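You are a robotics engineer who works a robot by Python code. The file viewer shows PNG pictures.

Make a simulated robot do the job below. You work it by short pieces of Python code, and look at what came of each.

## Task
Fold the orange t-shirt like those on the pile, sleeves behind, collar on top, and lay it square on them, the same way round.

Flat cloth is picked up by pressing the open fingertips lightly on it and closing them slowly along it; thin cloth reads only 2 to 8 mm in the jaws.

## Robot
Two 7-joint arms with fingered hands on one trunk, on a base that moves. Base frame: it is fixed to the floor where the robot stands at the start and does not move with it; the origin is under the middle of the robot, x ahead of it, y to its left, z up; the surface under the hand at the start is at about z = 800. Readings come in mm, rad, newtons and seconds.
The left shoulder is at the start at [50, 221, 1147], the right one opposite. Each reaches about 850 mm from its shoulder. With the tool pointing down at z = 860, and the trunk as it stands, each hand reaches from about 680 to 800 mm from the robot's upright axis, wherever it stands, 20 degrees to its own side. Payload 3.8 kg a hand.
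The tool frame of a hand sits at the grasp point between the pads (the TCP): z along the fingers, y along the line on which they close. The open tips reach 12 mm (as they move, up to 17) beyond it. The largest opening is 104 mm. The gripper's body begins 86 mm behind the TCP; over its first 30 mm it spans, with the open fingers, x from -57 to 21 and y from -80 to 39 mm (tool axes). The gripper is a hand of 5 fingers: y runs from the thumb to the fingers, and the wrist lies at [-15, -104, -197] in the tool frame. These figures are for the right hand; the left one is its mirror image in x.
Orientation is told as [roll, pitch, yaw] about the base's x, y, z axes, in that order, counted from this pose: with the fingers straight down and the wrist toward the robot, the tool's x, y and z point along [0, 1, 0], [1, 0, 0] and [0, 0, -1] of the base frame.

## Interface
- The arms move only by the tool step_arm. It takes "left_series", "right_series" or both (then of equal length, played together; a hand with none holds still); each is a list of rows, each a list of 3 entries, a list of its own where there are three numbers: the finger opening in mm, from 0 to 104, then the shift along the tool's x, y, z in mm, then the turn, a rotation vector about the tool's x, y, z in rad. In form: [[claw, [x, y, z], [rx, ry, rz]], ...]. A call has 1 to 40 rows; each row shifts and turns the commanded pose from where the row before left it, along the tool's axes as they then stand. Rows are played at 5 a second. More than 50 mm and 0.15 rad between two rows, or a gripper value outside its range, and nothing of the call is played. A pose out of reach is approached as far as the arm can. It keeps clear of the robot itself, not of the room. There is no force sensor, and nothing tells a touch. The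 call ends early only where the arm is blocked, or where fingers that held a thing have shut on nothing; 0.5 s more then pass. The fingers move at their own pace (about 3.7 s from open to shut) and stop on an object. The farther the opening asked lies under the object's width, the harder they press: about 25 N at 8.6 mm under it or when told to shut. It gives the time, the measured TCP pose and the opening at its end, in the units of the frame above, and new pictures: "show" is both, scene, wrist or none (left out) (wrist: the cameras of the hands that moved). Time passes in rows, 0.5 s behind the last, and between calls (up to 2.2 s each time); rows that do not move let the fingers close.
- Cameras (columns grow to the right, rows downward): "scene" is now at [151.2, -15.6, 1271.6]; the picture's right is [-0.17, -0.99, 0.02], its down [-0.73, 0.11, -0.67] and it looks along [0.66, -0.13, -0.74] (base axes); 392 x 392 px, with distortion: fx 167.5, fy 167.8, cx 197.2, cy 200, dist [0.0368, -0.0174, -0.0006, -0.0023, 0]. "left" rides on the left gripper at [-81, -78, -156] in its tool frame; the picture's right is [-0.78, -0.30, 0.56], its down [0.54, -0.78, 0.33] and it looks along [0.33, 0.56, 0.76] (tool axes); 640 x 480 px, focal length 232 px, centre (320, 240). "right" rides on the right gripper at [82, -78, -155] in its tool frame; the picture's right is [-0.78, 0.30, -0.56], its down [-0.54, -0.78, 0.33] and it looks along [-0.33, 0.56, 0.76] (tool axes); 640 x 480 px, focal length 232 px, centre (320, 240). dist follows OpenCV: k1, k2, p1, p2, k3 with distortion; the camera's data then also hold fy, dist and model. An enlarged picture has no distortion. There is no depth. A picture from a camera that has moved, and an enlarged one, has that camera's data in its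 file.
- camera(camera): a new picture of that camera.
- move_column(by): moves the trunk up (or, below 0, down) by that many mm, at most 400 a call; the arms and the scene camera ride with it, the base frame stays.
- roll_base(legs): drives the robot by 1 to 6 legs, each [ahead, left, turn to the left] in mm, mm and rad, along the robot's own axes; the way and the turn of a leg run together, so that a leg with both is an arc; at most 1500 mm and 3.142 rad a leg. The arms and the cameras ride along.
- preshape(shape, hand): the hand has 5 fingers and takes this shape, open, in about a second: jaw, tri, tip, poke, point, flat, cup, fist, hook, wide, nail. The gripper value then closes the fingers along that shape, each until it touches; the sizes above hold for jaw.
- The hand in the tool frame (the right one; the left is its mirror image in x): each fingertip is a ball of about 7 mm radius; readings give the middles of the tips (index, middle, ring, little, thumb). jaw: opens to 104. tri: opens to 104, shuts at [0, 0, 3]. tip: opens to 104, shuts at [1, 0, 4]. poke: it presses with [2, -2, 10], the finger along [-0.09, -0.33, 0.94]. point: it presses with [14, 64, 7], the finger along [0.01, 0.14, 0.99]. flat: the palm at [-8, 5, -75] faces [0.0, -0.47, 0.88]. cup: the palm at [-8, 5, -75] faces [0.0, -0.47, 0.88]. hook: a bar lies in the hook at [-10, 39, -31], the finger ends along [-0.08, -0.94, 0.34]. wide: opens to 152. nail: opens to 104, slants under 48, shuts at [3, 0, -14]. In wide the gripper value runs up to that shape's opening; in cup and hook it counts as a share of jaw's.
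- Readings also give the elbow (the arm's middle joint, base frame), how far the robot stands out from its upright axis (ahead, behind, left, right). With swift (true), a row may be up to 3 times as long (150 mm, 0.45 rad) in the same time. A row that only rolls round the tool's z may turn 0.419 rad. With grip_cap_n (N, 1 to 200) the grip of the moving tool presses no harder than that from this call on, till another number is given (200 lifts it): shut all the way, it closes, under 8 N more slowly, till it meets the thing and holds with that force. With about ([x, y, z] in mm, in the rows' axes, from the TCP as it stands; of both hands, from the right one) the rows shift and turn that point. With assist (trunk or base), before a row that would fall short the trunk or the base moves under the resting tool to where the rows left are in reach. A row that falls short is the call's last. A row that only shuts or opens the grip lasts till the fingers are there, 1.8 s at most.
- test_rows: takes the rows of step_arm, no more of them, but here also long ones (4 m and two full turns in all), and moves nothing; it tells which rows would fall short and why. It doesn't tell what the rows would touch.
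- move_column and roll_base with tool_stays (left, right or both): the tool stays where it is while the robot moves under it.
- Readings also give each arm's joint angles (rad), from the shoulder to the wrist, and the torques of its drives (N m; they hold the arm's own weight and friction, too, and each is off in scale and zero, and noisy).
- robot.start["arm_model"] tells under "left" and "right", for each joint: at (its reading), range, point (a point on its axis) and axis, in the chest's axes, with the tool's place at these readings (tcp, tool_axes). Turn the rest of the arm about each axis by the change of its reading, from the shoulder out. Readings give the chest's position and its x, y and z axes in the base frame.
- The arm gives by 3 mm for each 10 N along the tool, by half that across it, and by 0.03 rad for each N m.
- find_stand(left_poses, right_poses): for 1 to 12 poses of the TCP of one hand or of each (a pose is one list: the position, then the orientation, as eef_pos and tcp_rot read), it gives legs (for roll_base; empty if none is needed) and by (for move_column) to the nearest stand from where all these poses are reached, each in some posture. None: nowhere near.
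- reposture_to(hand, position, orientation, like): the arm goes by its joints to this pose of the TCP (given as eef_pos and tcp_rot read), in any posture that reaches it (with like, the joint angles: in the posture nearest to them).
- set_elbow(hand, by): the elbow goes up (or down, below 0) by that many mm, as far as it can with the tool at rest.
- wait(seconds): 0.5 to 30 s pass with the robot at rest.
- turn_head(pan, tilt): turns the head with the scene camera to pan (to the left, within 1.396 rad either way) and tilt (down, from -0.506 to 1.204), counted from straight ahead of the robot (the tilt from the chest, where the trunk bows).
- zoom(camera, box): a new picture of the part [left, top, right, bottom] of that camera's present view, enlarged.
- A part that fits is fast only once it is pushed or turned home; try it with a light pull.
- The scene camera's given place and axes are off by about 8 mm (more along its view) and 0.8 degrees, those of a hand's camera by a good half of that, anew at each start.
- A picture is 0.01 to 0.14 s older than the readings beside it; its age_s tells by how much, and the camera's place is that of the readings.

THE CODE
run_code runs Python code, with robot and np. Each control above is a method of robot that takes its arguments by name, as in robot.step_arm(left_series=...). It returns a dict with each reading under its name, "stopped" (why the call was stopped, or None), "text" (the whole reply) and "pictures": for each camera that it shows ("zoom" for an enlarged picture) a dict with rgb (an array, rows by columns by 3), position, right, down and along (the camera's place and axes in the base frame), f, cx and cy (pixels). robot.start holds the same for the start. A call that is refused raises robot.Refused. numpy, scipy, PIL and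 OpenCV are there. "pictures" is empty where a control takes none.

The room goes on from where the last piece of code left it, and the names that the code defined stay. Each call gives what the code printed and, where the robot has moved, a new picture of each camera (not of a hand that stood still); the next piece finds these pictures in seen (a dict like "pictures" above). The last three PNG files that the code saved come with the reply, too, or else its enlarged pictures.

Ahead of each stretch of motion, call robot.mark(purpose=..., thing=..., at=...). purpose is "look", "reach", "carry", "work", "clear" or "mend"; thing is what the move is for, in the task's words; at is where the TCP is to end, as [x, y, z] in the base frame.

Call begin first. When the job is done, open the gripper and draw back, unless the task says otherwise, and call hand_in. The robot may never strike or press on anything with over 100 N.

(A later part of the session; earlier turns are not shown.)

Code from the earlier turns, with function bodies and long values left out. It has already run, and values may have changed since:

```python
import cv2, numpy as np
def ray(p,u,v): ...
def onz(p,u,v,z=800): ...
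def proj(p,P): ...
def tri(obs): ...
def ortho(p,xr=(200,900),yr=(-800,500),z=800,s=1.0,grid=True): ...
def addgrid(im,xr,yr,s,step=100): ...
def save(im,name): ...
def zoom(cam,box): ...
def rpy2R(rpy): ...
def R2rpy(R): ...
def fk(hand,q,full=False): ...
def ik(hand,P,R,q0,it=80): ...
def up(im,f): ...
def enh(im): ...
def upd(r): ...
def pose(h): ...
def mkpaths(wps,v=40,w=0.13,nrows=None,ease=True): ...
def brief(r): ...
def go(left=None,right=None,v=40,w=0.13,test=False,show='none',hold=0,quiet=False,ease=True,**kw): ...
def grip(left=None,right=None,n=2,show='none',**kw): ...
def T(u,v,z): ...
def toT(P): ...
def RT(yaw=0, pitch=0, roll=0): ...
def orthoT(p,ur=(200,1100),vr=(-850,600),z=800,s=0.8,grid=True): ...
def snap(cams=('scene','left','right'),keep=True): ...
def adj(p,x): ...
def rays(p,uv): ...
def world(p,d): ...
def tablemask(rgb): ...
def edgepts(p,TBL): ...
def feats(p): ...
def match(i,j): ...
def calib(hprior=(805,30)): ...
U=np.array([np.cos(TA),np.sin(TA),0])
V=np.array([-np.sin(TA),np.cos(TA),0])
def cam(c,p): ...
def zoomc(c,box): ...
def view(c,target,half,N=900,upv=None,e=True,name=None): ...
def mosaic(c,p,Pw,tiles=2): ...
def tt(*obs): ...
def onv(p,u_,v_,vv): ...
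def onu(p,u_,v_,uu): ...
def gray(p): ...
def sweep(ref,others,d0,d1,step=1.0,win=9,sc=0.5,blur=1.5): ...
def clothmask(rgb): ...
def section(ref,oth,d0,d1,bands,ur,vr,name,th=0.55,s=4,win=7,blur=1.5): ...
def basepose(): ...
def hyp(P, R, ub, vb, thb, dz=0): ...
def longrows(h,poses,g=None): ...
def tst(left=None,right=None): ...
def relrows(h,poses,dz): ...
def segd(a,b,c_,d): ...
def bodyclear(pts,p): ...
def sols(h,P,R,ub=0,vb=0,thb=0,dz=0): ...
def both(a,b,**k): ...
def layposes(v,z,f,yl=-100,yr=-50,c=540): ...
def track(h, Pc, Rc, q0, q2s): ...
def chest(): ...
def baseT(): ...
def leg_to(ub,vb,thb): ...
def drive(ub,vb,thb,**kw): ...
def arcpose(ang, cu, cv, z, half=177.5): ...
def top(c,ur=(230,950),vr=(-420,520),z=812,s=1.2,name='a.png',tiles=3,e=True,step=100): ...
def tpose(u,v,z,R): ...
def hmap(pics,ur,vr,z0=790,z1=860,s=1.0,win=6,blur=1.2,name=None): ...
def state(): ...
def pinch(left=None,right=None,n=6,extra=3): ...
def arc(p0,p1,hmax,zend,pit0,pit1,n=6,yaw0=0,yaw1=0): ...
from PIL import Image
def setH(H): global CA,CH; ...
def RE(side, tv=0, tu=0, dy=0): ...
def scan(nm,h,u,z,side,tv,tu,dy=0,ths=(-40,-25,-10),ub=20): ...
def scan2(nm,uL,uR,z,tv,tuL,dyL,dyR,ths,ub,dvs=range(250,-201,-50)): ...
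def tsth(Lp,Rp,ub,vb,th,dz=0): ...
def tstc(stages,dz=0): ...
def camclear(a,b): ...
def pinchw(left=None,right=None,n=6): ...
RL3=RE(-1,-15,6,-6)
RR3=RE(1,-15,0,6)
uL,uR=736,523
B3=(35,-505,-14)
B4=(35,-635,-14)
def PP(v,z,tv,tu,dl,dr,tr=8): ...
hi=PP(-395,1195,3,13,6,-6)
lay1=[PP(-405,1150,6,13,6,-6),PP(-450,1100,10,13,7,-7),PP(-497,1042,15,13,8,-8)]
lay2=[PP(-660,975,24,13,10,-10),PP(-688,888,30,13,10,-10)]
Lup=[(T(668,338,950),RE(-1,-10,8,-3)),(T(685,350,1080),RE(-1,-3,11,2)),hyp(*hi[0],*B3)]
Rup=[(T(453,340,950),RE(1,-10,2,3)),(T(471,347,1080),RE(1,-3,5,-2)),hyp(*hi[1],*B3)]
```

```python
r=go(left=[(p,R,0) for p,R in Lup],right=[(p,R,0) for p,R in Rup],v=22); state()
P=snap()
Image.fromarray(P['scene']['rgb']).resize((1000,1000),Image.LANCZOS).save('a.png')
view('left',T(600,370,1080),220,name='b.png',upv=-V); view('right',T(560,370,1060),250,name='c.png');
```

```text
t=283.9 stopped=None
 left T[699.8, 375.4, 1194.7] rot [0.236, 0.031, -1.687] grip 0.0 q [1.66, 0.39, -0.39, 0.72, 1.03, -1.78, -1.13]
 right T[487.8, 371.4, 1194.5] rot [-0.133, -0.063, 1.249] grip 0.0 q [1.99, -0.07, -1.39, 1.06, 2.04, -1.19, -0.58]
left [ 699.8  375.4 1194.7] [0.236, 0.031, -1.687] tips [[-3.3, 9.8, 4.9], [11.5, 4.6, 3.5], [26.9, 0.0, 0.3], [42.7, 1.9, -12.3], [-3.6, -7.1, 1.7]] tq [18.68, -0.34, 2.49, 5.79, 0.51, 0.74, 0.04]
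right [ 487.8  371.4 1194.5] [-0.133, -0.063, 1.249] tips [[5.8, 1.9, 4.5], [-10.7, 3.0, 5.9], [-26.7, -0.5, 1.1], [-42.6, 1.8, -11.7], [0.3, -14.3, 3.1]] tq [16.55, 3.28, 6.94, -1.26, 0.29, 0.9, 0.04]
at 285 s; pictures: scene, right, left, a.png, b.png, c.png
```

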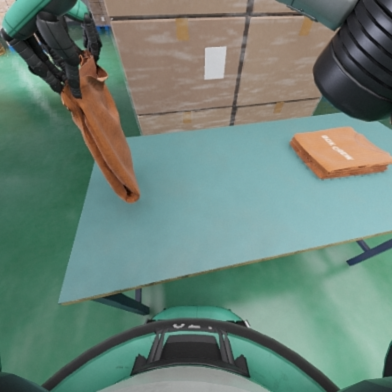

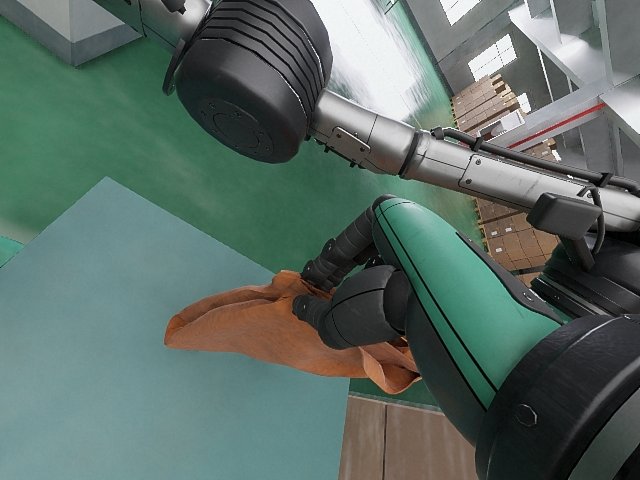

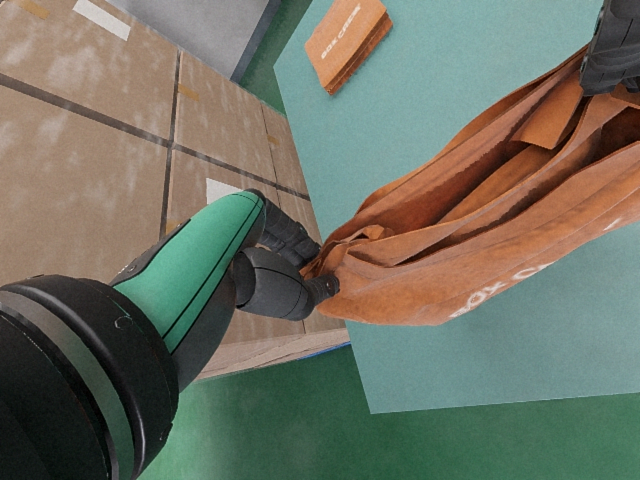

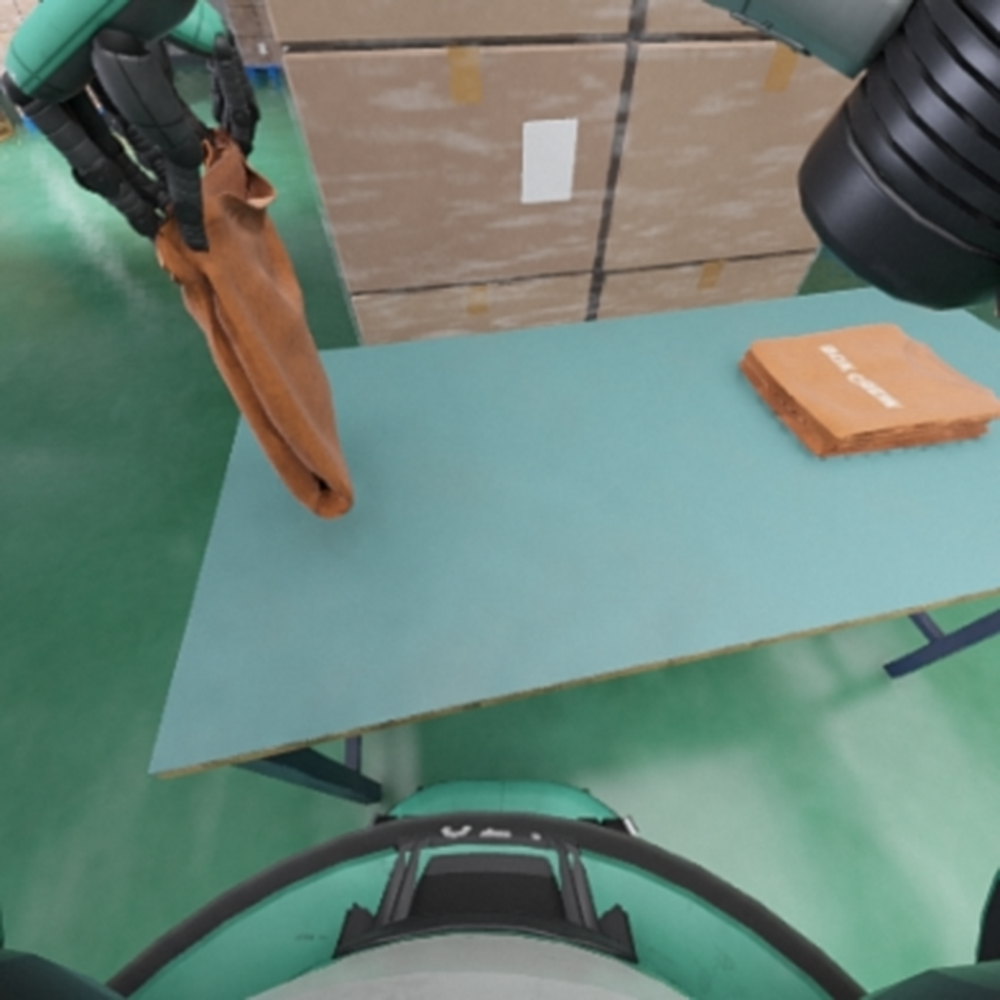

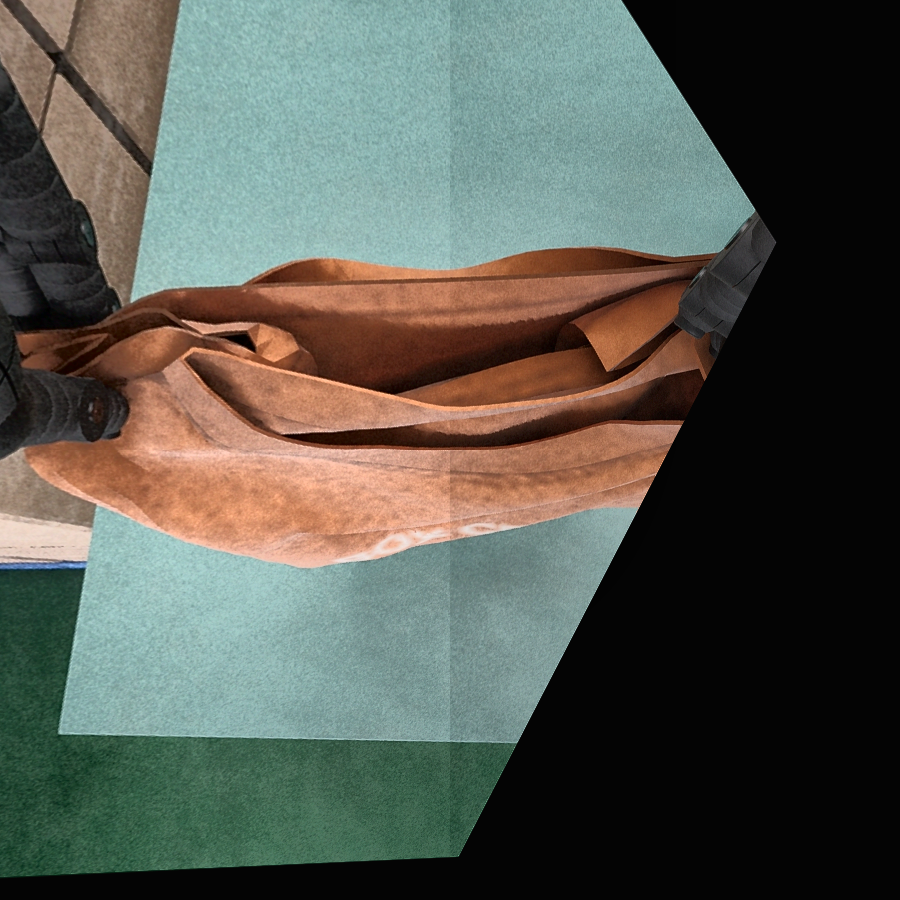

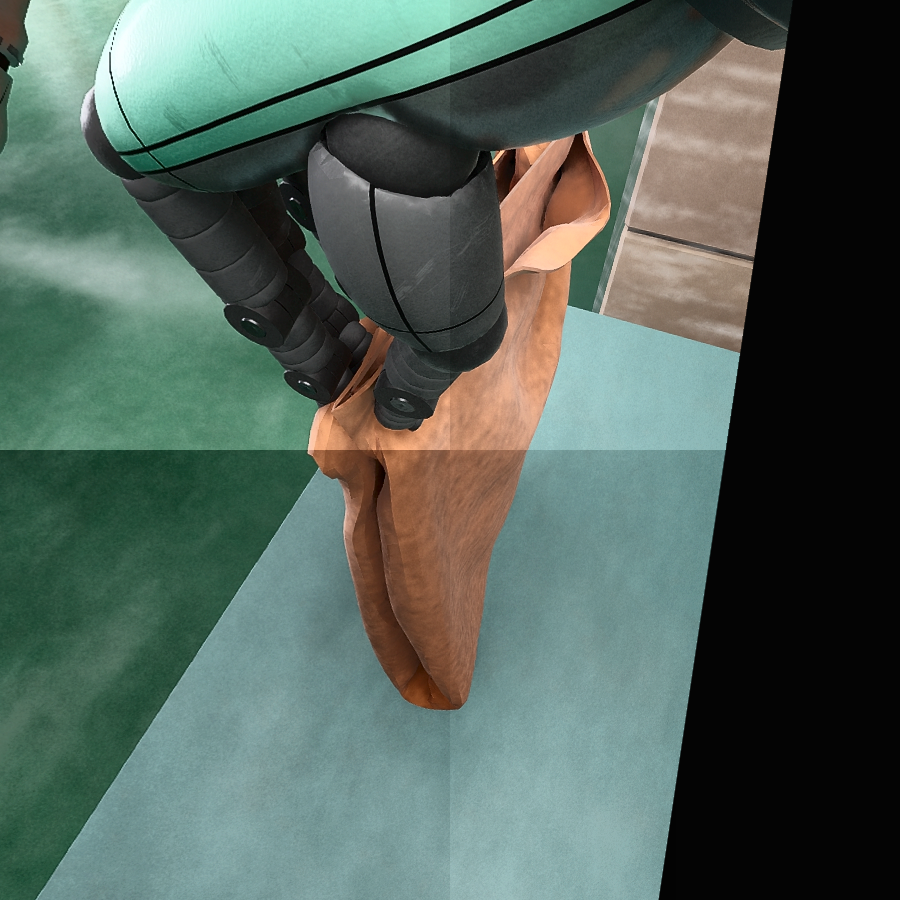

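```python
qa=view('scene',T(500,370,900),90); qb=view('right',T(500,370,900),90,upv=U)
save(np.hstack([enh(qa['rgb']),enh(qb['rgb'])]),'a.png')
```

```text
at 285 s; pictures: a.png
```

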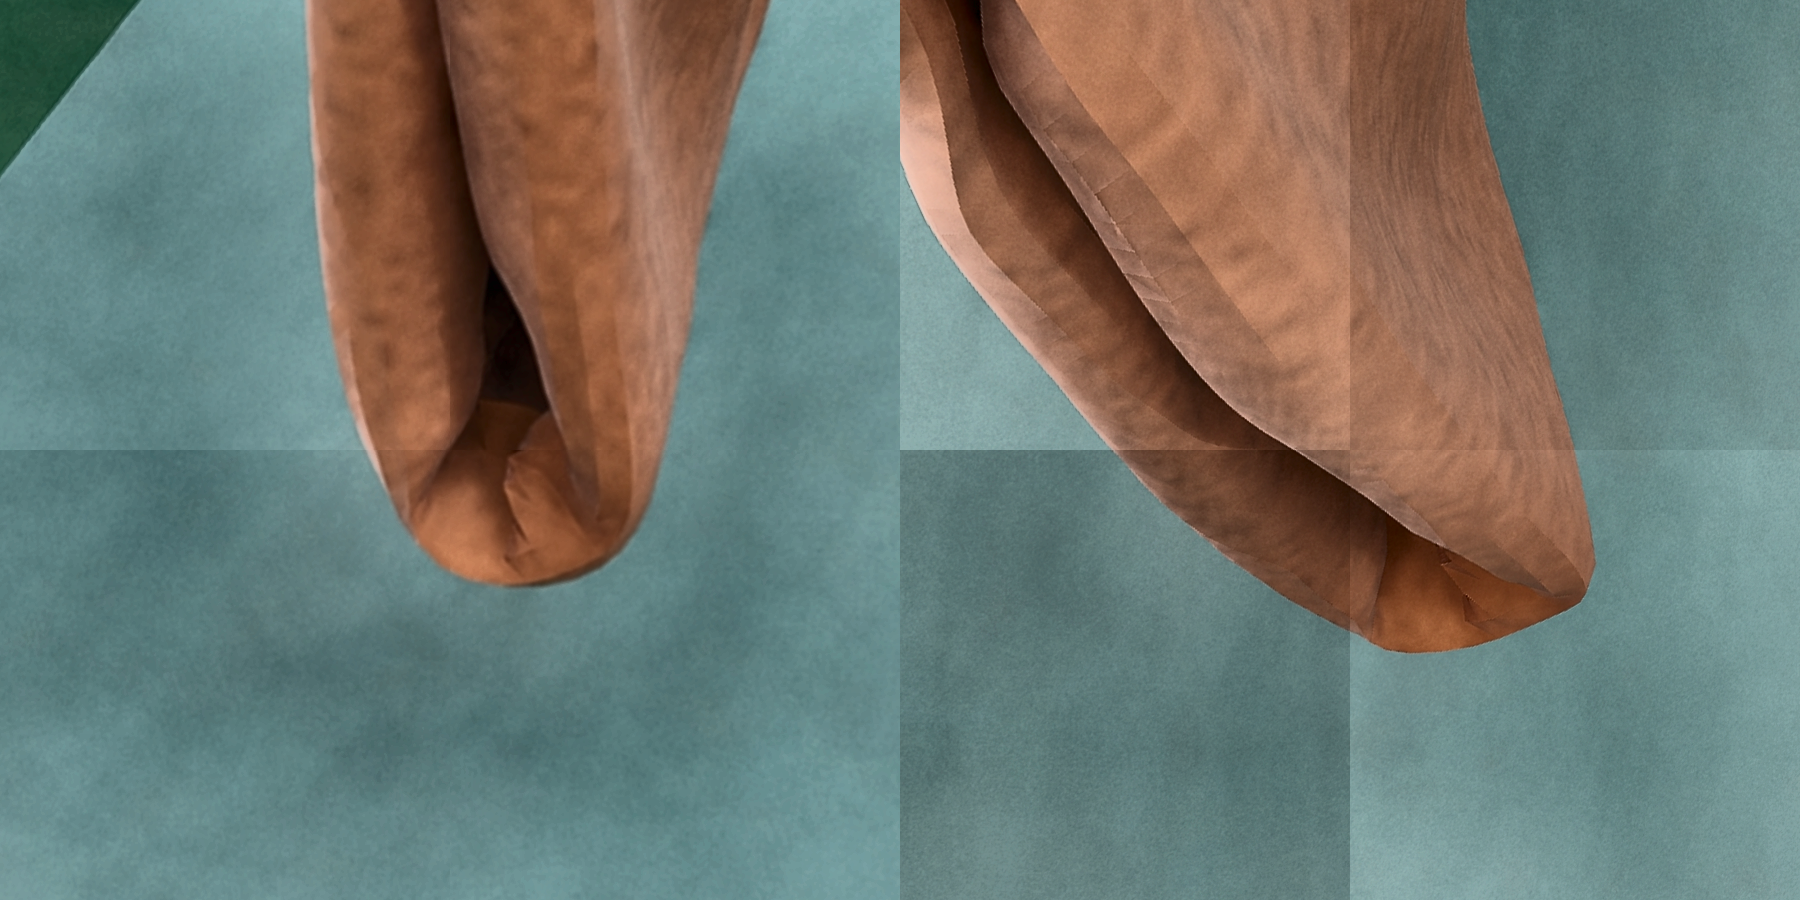

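```python
a=tt((qa,520,587),(qb,560,647)); print(a, tt((qa,508,482),(qb,545,565)))
if a[0][2]>868:
    r=drive(*B3); state()
    P=snap()
    Image.fromarray(P['scene']['rgb']).resize((1000,1000),Image.LANCZOS).save('a.png')
    top('scene',(430,850),(-800,-300),z=857,s=2.2,name='b.png',step=20,tiles=2)
    top('right',(430,850),(-800,-300),z=857,s=2.2,name='c.png',step=20,tiles=2)
```

```text
(array([458.1, 343.1, 914.6]), array([3.7, 3.7])) (array([470.1, 347. , 928.8]), array([0.6, 0.6]))
t=289.1 stopped=None
 left T[736.5, -391.6, 1194.3] rot [0.234, 0.028, -1.719] grip 0.0 q [1.66, 0.39, -0.39, 0.71, 1.03, -1.78, -1.14]
 right T[524.5, -389.8, 1194.3] rot [-0.133, -0.063, 1.22] grip 0.0 q [1.99, -0.07, -1.38, 1.06, 2.04, -1.19, -0.58]
base [33.2, -502.4, -14.2] [700.0, 370.0, 410.0, 320.0]
left [ 736.5 -391.6 1194.3] [0.234, 0.028, -1.719] tips [[-3.3, 9.8, 4.9], [11.5, 4.6, 3.5], [26.9, 0.0, 0.3], [42.7, 1.9, -12.3], [-3.6, -7.1, 1.7]] tq [18.55, -0.23, 2.47, 5.87, 0.55, 0.74, 0.02]
right [ 524.5 -389.8 1194.3] [-0.133, -0.063, 1.22] tips [[5.8, 1.9, 4.5], [-10.7, 3.0, 5.9], [-26.7, -0.5, 1.1], [-42.6, 1.8, -11.7], [0.3, -14.3, 3.1]] tq [17.26, 2.51, 6.48, -1.78, 0.33, 0.77, -0.01]
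at 290 s; pictures: scene, right, left, a.png, b.png, c.png
```

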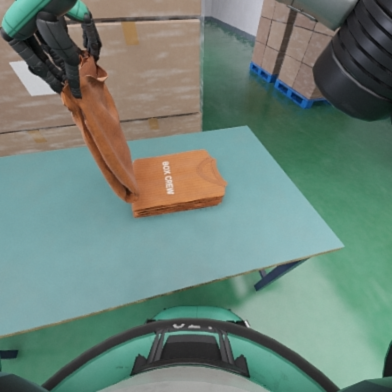

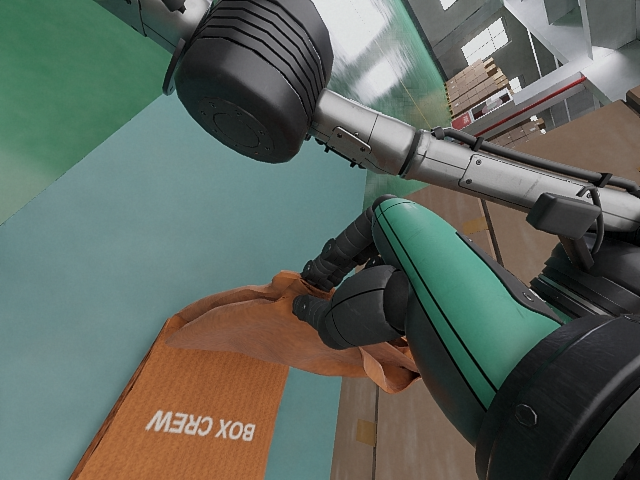

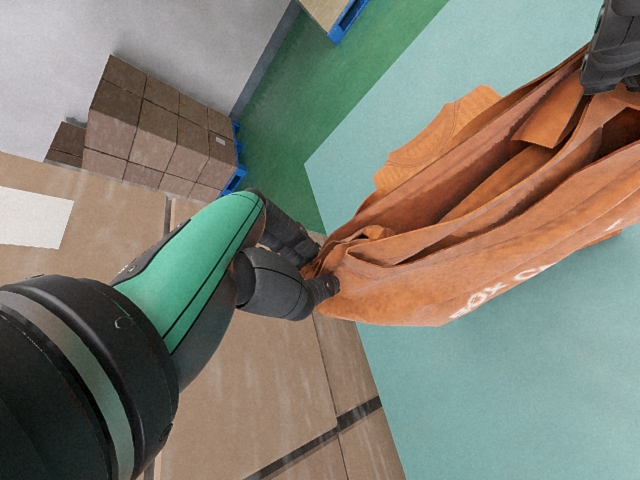

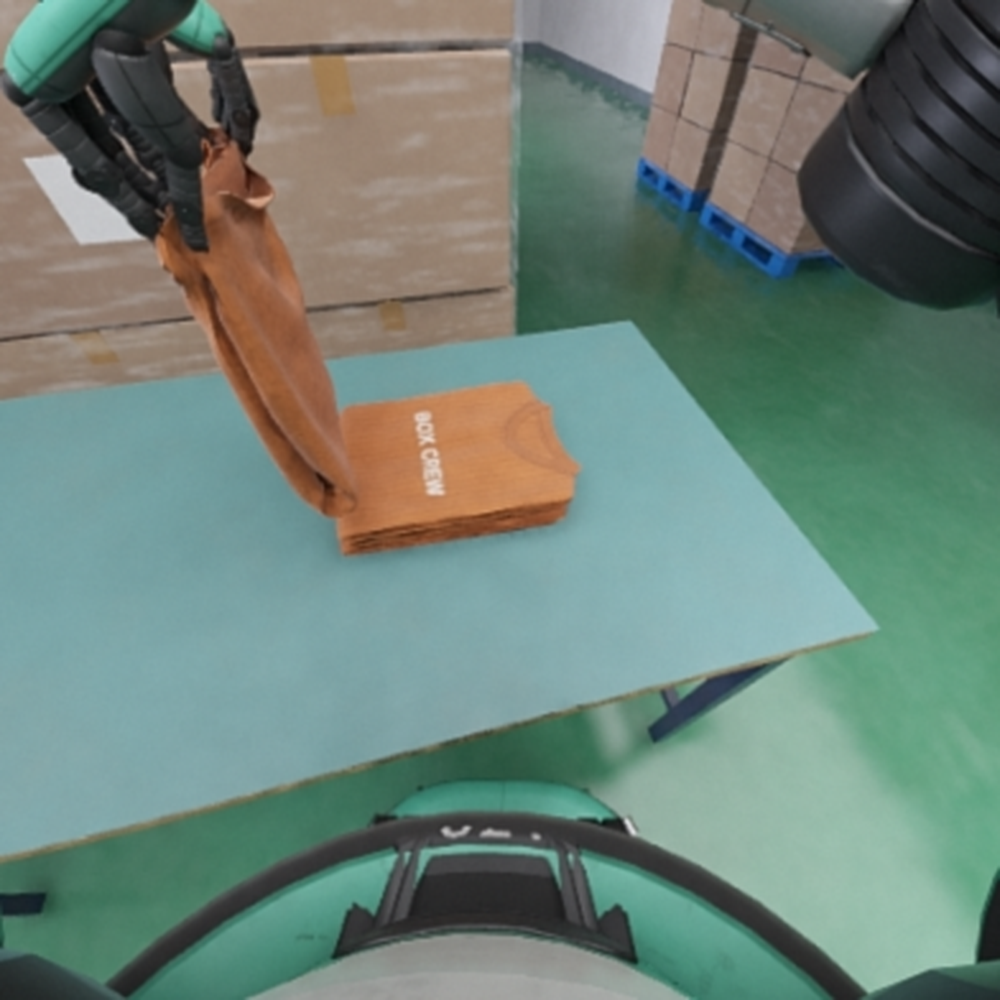

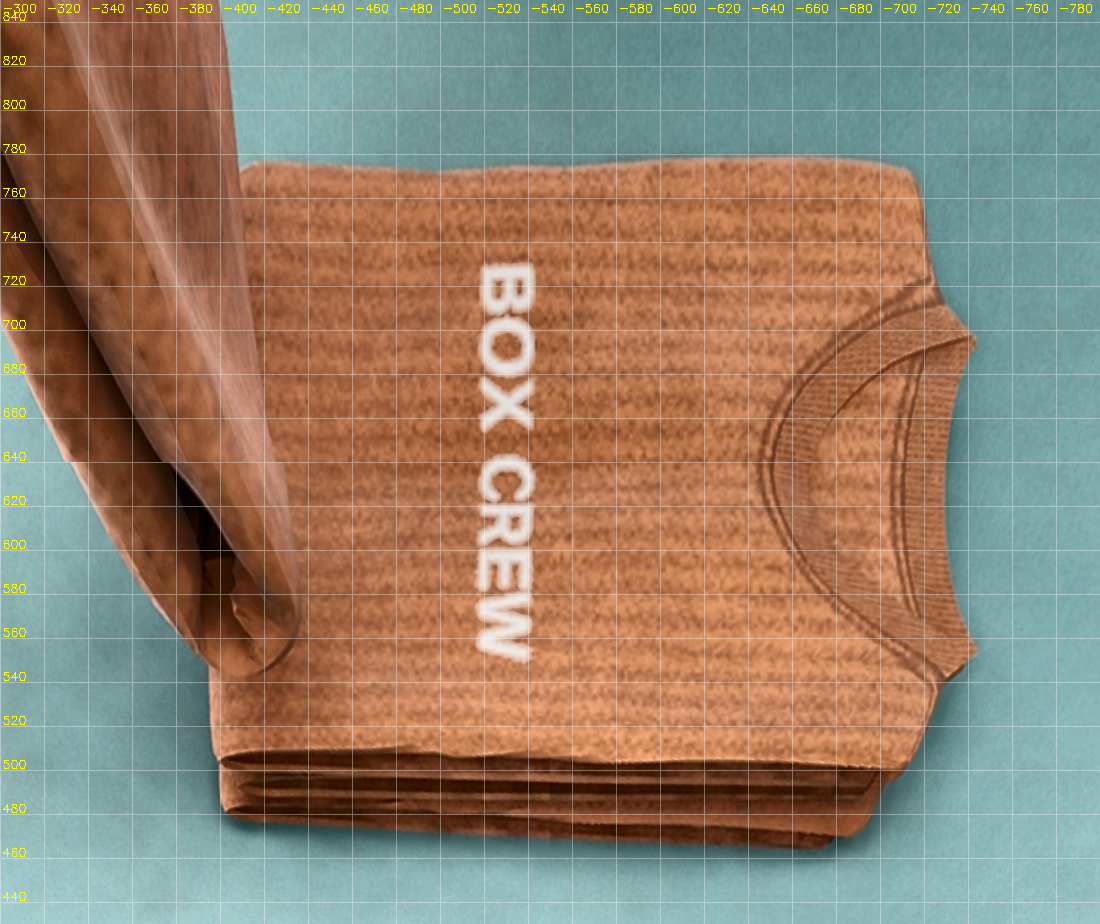

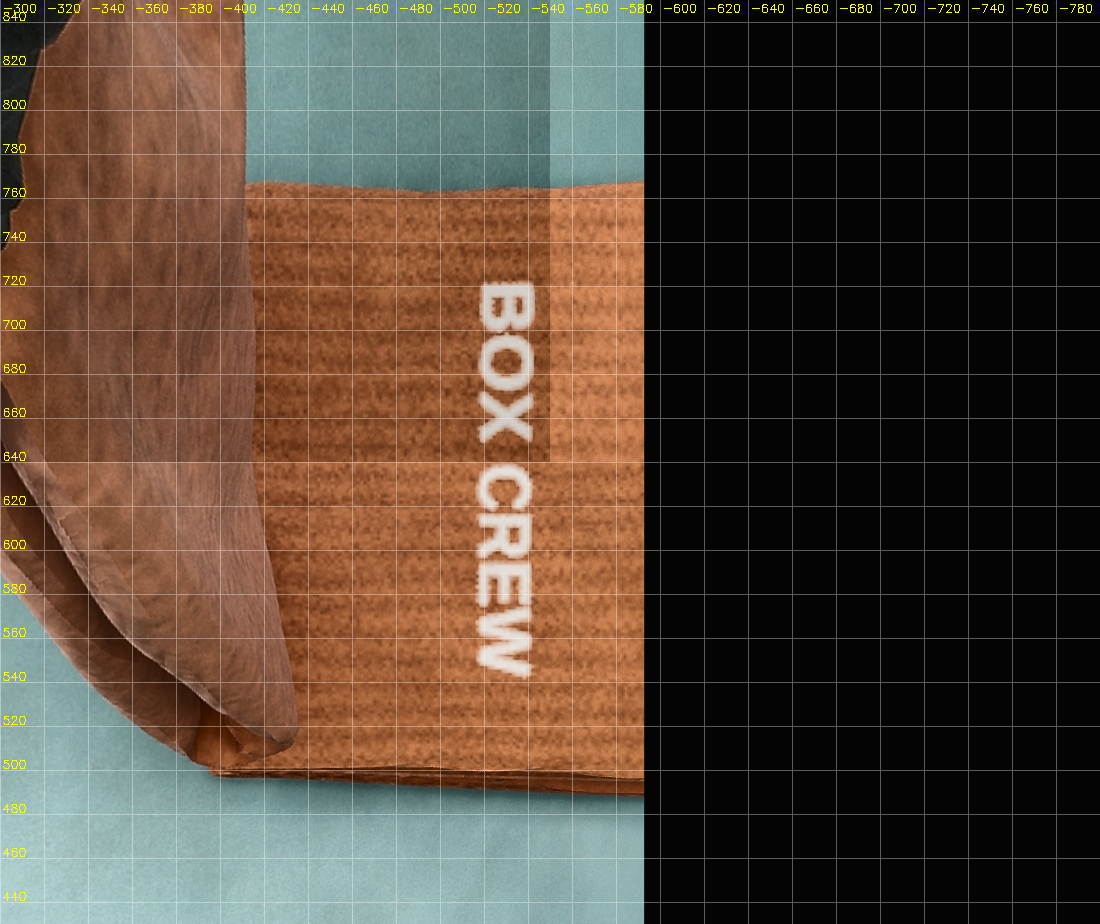

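```python
def PQ(v,z,tv,tu,dl,dr,du=0,tr=8,g=0): return (T(738+du,v,z),RE(-1,tv,tu,dl),g),(T(525+du,v,z),RE(1,tv,tr,dr),g)
lay1=[PQ(-392,1142,5,13,6,-6,5),PQ(-432,1092,10,13,7,-7,5),PQ(-490,1038,15,13,8,-8,3)]
t=go(left=[x[0] for x in lay1],right=[x[1] for x in lay1],v=16,test=True)
if 'every row is in reach' in t:
    r=go(left=[x[0] for x in lay1],right=[x[1] for x in lay1],v=16); state()
    view('scene',T(620,-480,930),220,name='a.png')
    top('left',(430,850),(-600,-300),z=875,s=2.2,name='b.png',step=20,tiles=2)
    top('right',(430,850),(-600,-300),z=865,s=2.2,name='c.png',step=20,tiles=2)
```

```text
14 rows; [('every row is in reach', '')]
t=293.6 stopped=None
 left T[741.2, -491.6, 1038.0] rot [0.265, 0.218, -1.632] grip 0.0 q [1.38, 0.25, -0.54, 0.88, 0.85, -1.56, -0.95]
 right T[528.0, -491.5, 1037.9] rot [-0.11, -0.274, 1.209] grip 0.0 q [1.6, 0.39, -1.46, 1.51, 2.03, -0.86, -0.8]
left [ 741.2 -491.6 1038. ] [0.265, 0.218, -1.632] tips [[-3.3, 9.8, 4.9], [11.5, 4.6, 3.5], [26.9, 0.0, 0.3], [42.7, 1.9, -12.3], [-2.9, -7.0, 2.7]] tq [19.25, 0.54, 4.32, 6.13, 0.29, 0.62, -0.02]
right [ 528.  -491.5 1037.9] [-0.11, -0.274, 1.209] tips [[5.8, 1.9, 4.5], [-10.7, 3.0, 5.9], [-26.7, -0.5, 1.1], [-42.6, 1.8, -11.7], [0.3, -14.3, 3.1]] tq [18.05, -0.33, 7.76, 0.32, 0.48, 0.74, 0.03]
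at 294 s; pictures: scene, right, left, a.png, b.png, c.png
```

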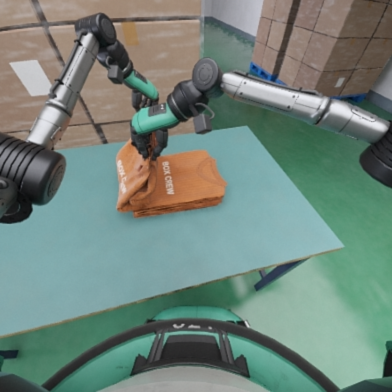

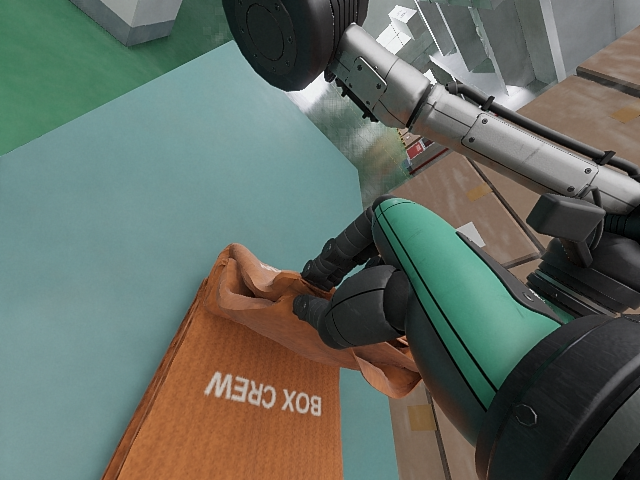

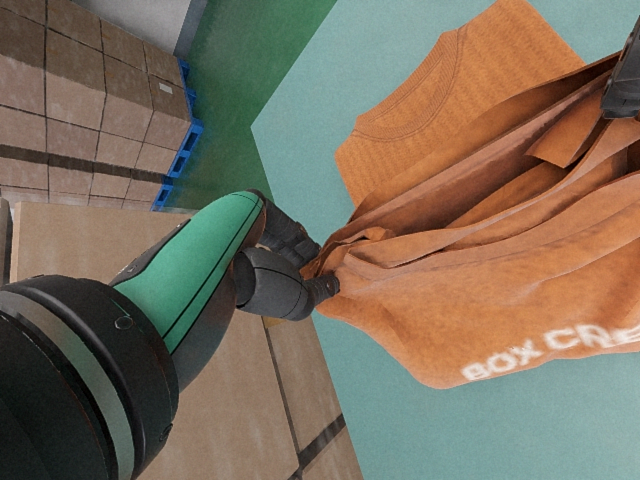

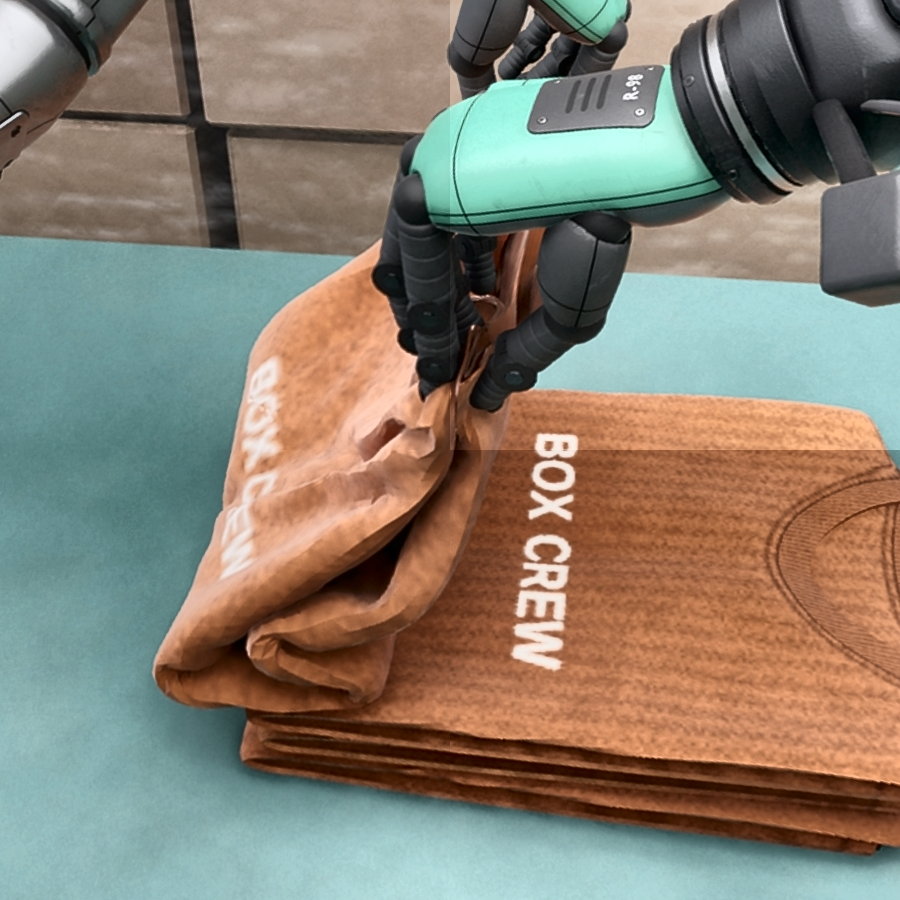

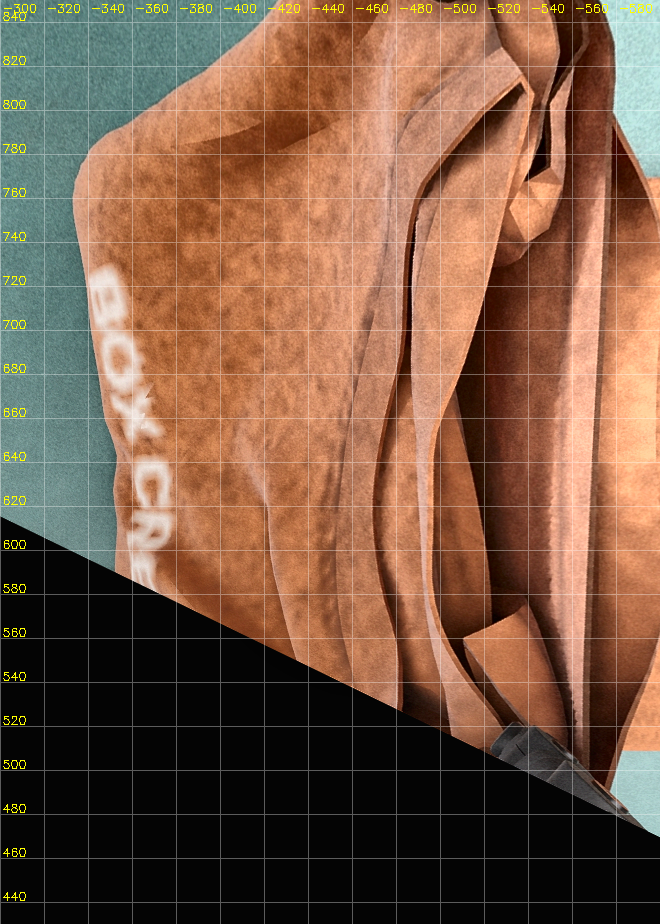

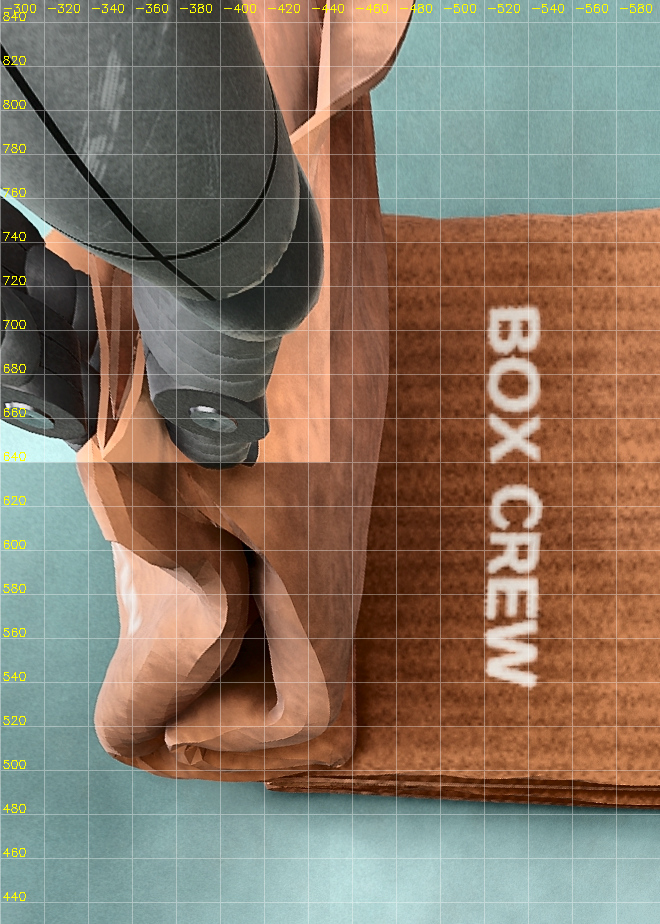

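```python
mend=[PQ(-470,1110,8,13,6,-8,4),PQ(-420,1172,3,13,6,-12,5),PQ(-338,1168,0,13,5,-16,6)]
drop=[PQ(-338,1115,0,13,5,-16,6)]
def onarc(th,c): return -398-c*np.sin(np.radians(th)),862+c*np.cos(np.radians(th))
arc1=[PQ(*onarc(0,252),2,13,6,-12,6),PQ(*onarc(20,250),8,13,7,-9,5),PQ(*onarc(39,250),14,13,8,-8,4)]
for x in mend+drop+arc1: print(toT(x[0][0]).round(),camclear(x[0][:2],x[1][:2])[0])
allp=mend+drop+arc1
t=tst([x[0][:2] for x in allp],[x[1][:2] for x in allp])
if 'every row is in reach' in t:
    robot.mark(purpose='mend',thing='orange t-shirt: lift it straight again after it buckled',at=mend[-1][0][0].tolist())
    r=go(left=[x[0] for x in mend],right=[x[1] for x in mend],v=18,hold=2); state()
    view('scene',T(600,-380,980),230,name='a.png')
    top('right',(430,850),(-560,-260),z=857,s=2.2,name='c.png',step=20,tiles=2)
```

```text
[ 742. -470. 1110.] 47
[ 743. -420. 1172.] 48
[ 744. -338. 1168.] 51
[ 744. -338. 1115.] 51
[ 744. -398. 1114.] 48
[ 743. -484. 1097.] 45
[ 742. -555. 1056.] 43
   [('every', '')]
t=297.8 stopped=None
 left T[743.8, -337.9, 1168.5] rot [0.227, -0.016, -1.745] grip 0.0 q [1.62, 0.47, -0.31, 0.66, 1.06, -1.79, -1.27]
 right T[532.1, -337.8, 1168.6] rot [-0.132, -0.042, 1.032] grip 0.0 q [2.04, -0.22, -1.5, 0.99, 1.97, -1.06, -0.34]
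left [ 743.8 -337.9 1168.5] [0.227, -0.016, -1.745] tips [[-3.3, 9.8, 4.9], [11.5, 4.6, 3.5], [26.9, 0.0, 0.3], [42.7, 1.9, -12.3], [-3.4, -6.1, 1.9]] tq [18.88, -0.5, 2.9, 5.6, 0.63, 0.58, 0.01]
right [ 532.1 -337.8 1168.6] [-0.132, -0.042, 1.032] tips [[5.8, 1.9, 4.5], [-10.7, 3.0, 5.9], [-28.0, 0.1, 0.6], [-42.6, 1.8, -11.7], [0.3, -14.3, 3.1]] tq [16.41, 4.2, 6.13, -2.0, 0.21, 0.82, 0.02]
at 299 s; pictures: scene, right, left, a.png, c.png
```

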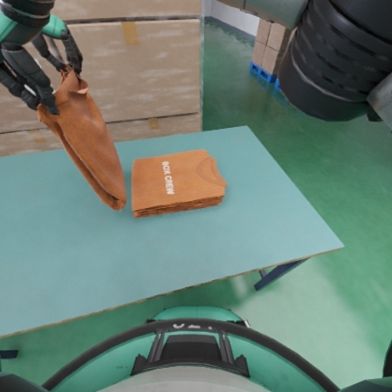

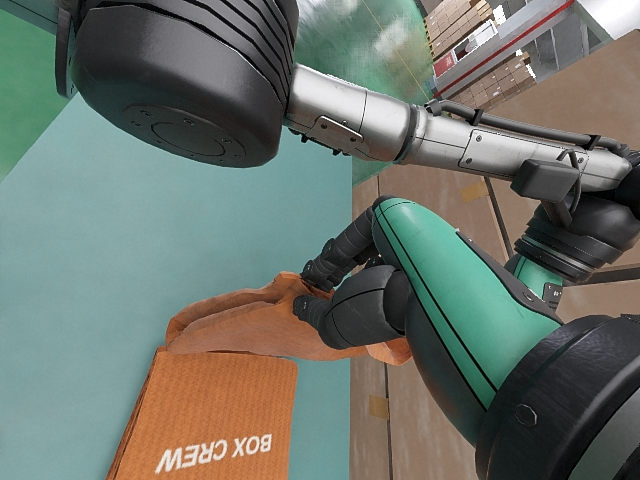

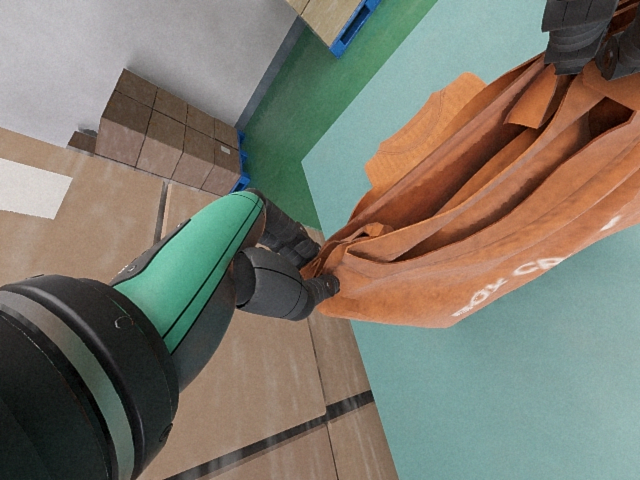

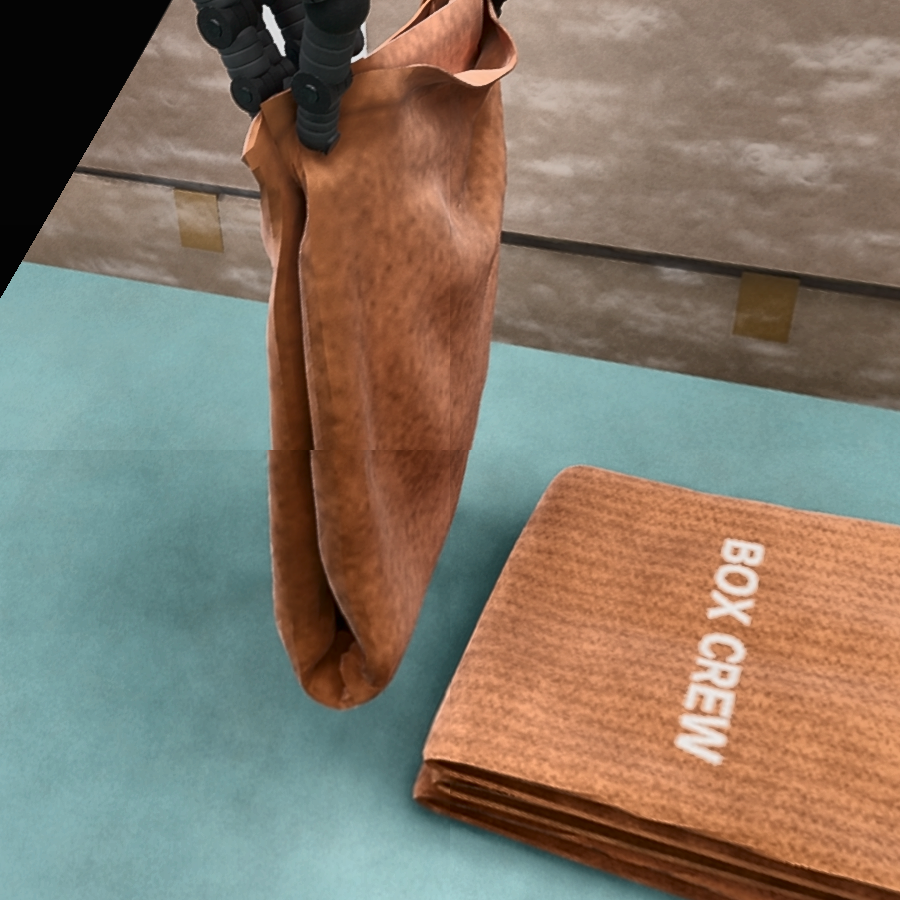

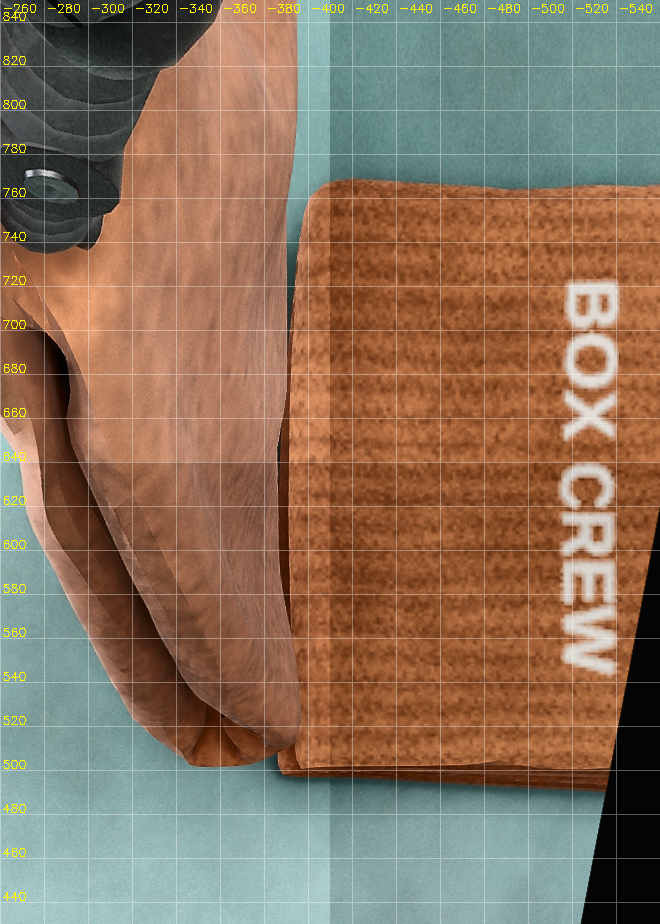

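```python
robot.mark(purpose='carry',thing='orange t-shirt: lay it on the pile',at=T(738,-688,888).tolist())
seq=[PQ(-336,1124,0,13,5,-16,4),PQ(-398,1117,2,13,6,-12,4),PQ(*onarc(20,253),8,13,7,-9,4),PQ(*onarc(38.5,253),14,13,8,-8,3)]
r=go(left=[x[0] for x in seq],right=[x[1] for x in seq],v=16); state()
view('scene',T(620,-480,930),220,name='a.png')
top('left',(430,850),(-600,-300),z=875,s=2.2,name='b.png',step=20,tiles=2)
top('right',(430,850),(-600,-300),z=860,s=2.2,name='c.png',step=20,tiles=2)
```

```text
t=303.0 stopped=None
 left T[740.9, -555.4, 1059.8] rot [0.267, 0.201, -1.639] grip 0.0 q [1.5, 0.08, -0.55, 0.66, 0.79, -1.5, -0.94]
 right T[527.2, -556.1, 1059.8] rot [-0.101, -0.257, 1.201] grip 0.0 q [1.63, 0.53, -1.43, 1.54, 2.11, -0.97, -0.87]
left [ 740.9 -555.4 1059.8] [0.267, 0.201, -1.639] tips [[-3.3, 9.8, 4.9], [11.5, 4.6, 3.5], [26.9, 0.0, 0.3], [42.7, 1.9, -12.3], [-3.9, -6.9, 3.2]] tq [19.32, -0.29, 3.02, 6.39, 0.3, 0.67, -0.03]
right [ 527.2 -556.1 1059.8] [-0.101, -0.257, 1.201] tips [[5.8, 1.9, 4.5], [-10.7, 3.0, 5.9], [-28.0, 0.1, 0.6], [-42.6, 1.8, -11.7], [0.3, -14.3, 3.1]] tq [18.08, -0.16, 7.79, 0.16, 0.54, 0.65, 0.04]
at 303 s; pictures: scene, right, left, a.png, b.png, c.png
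```

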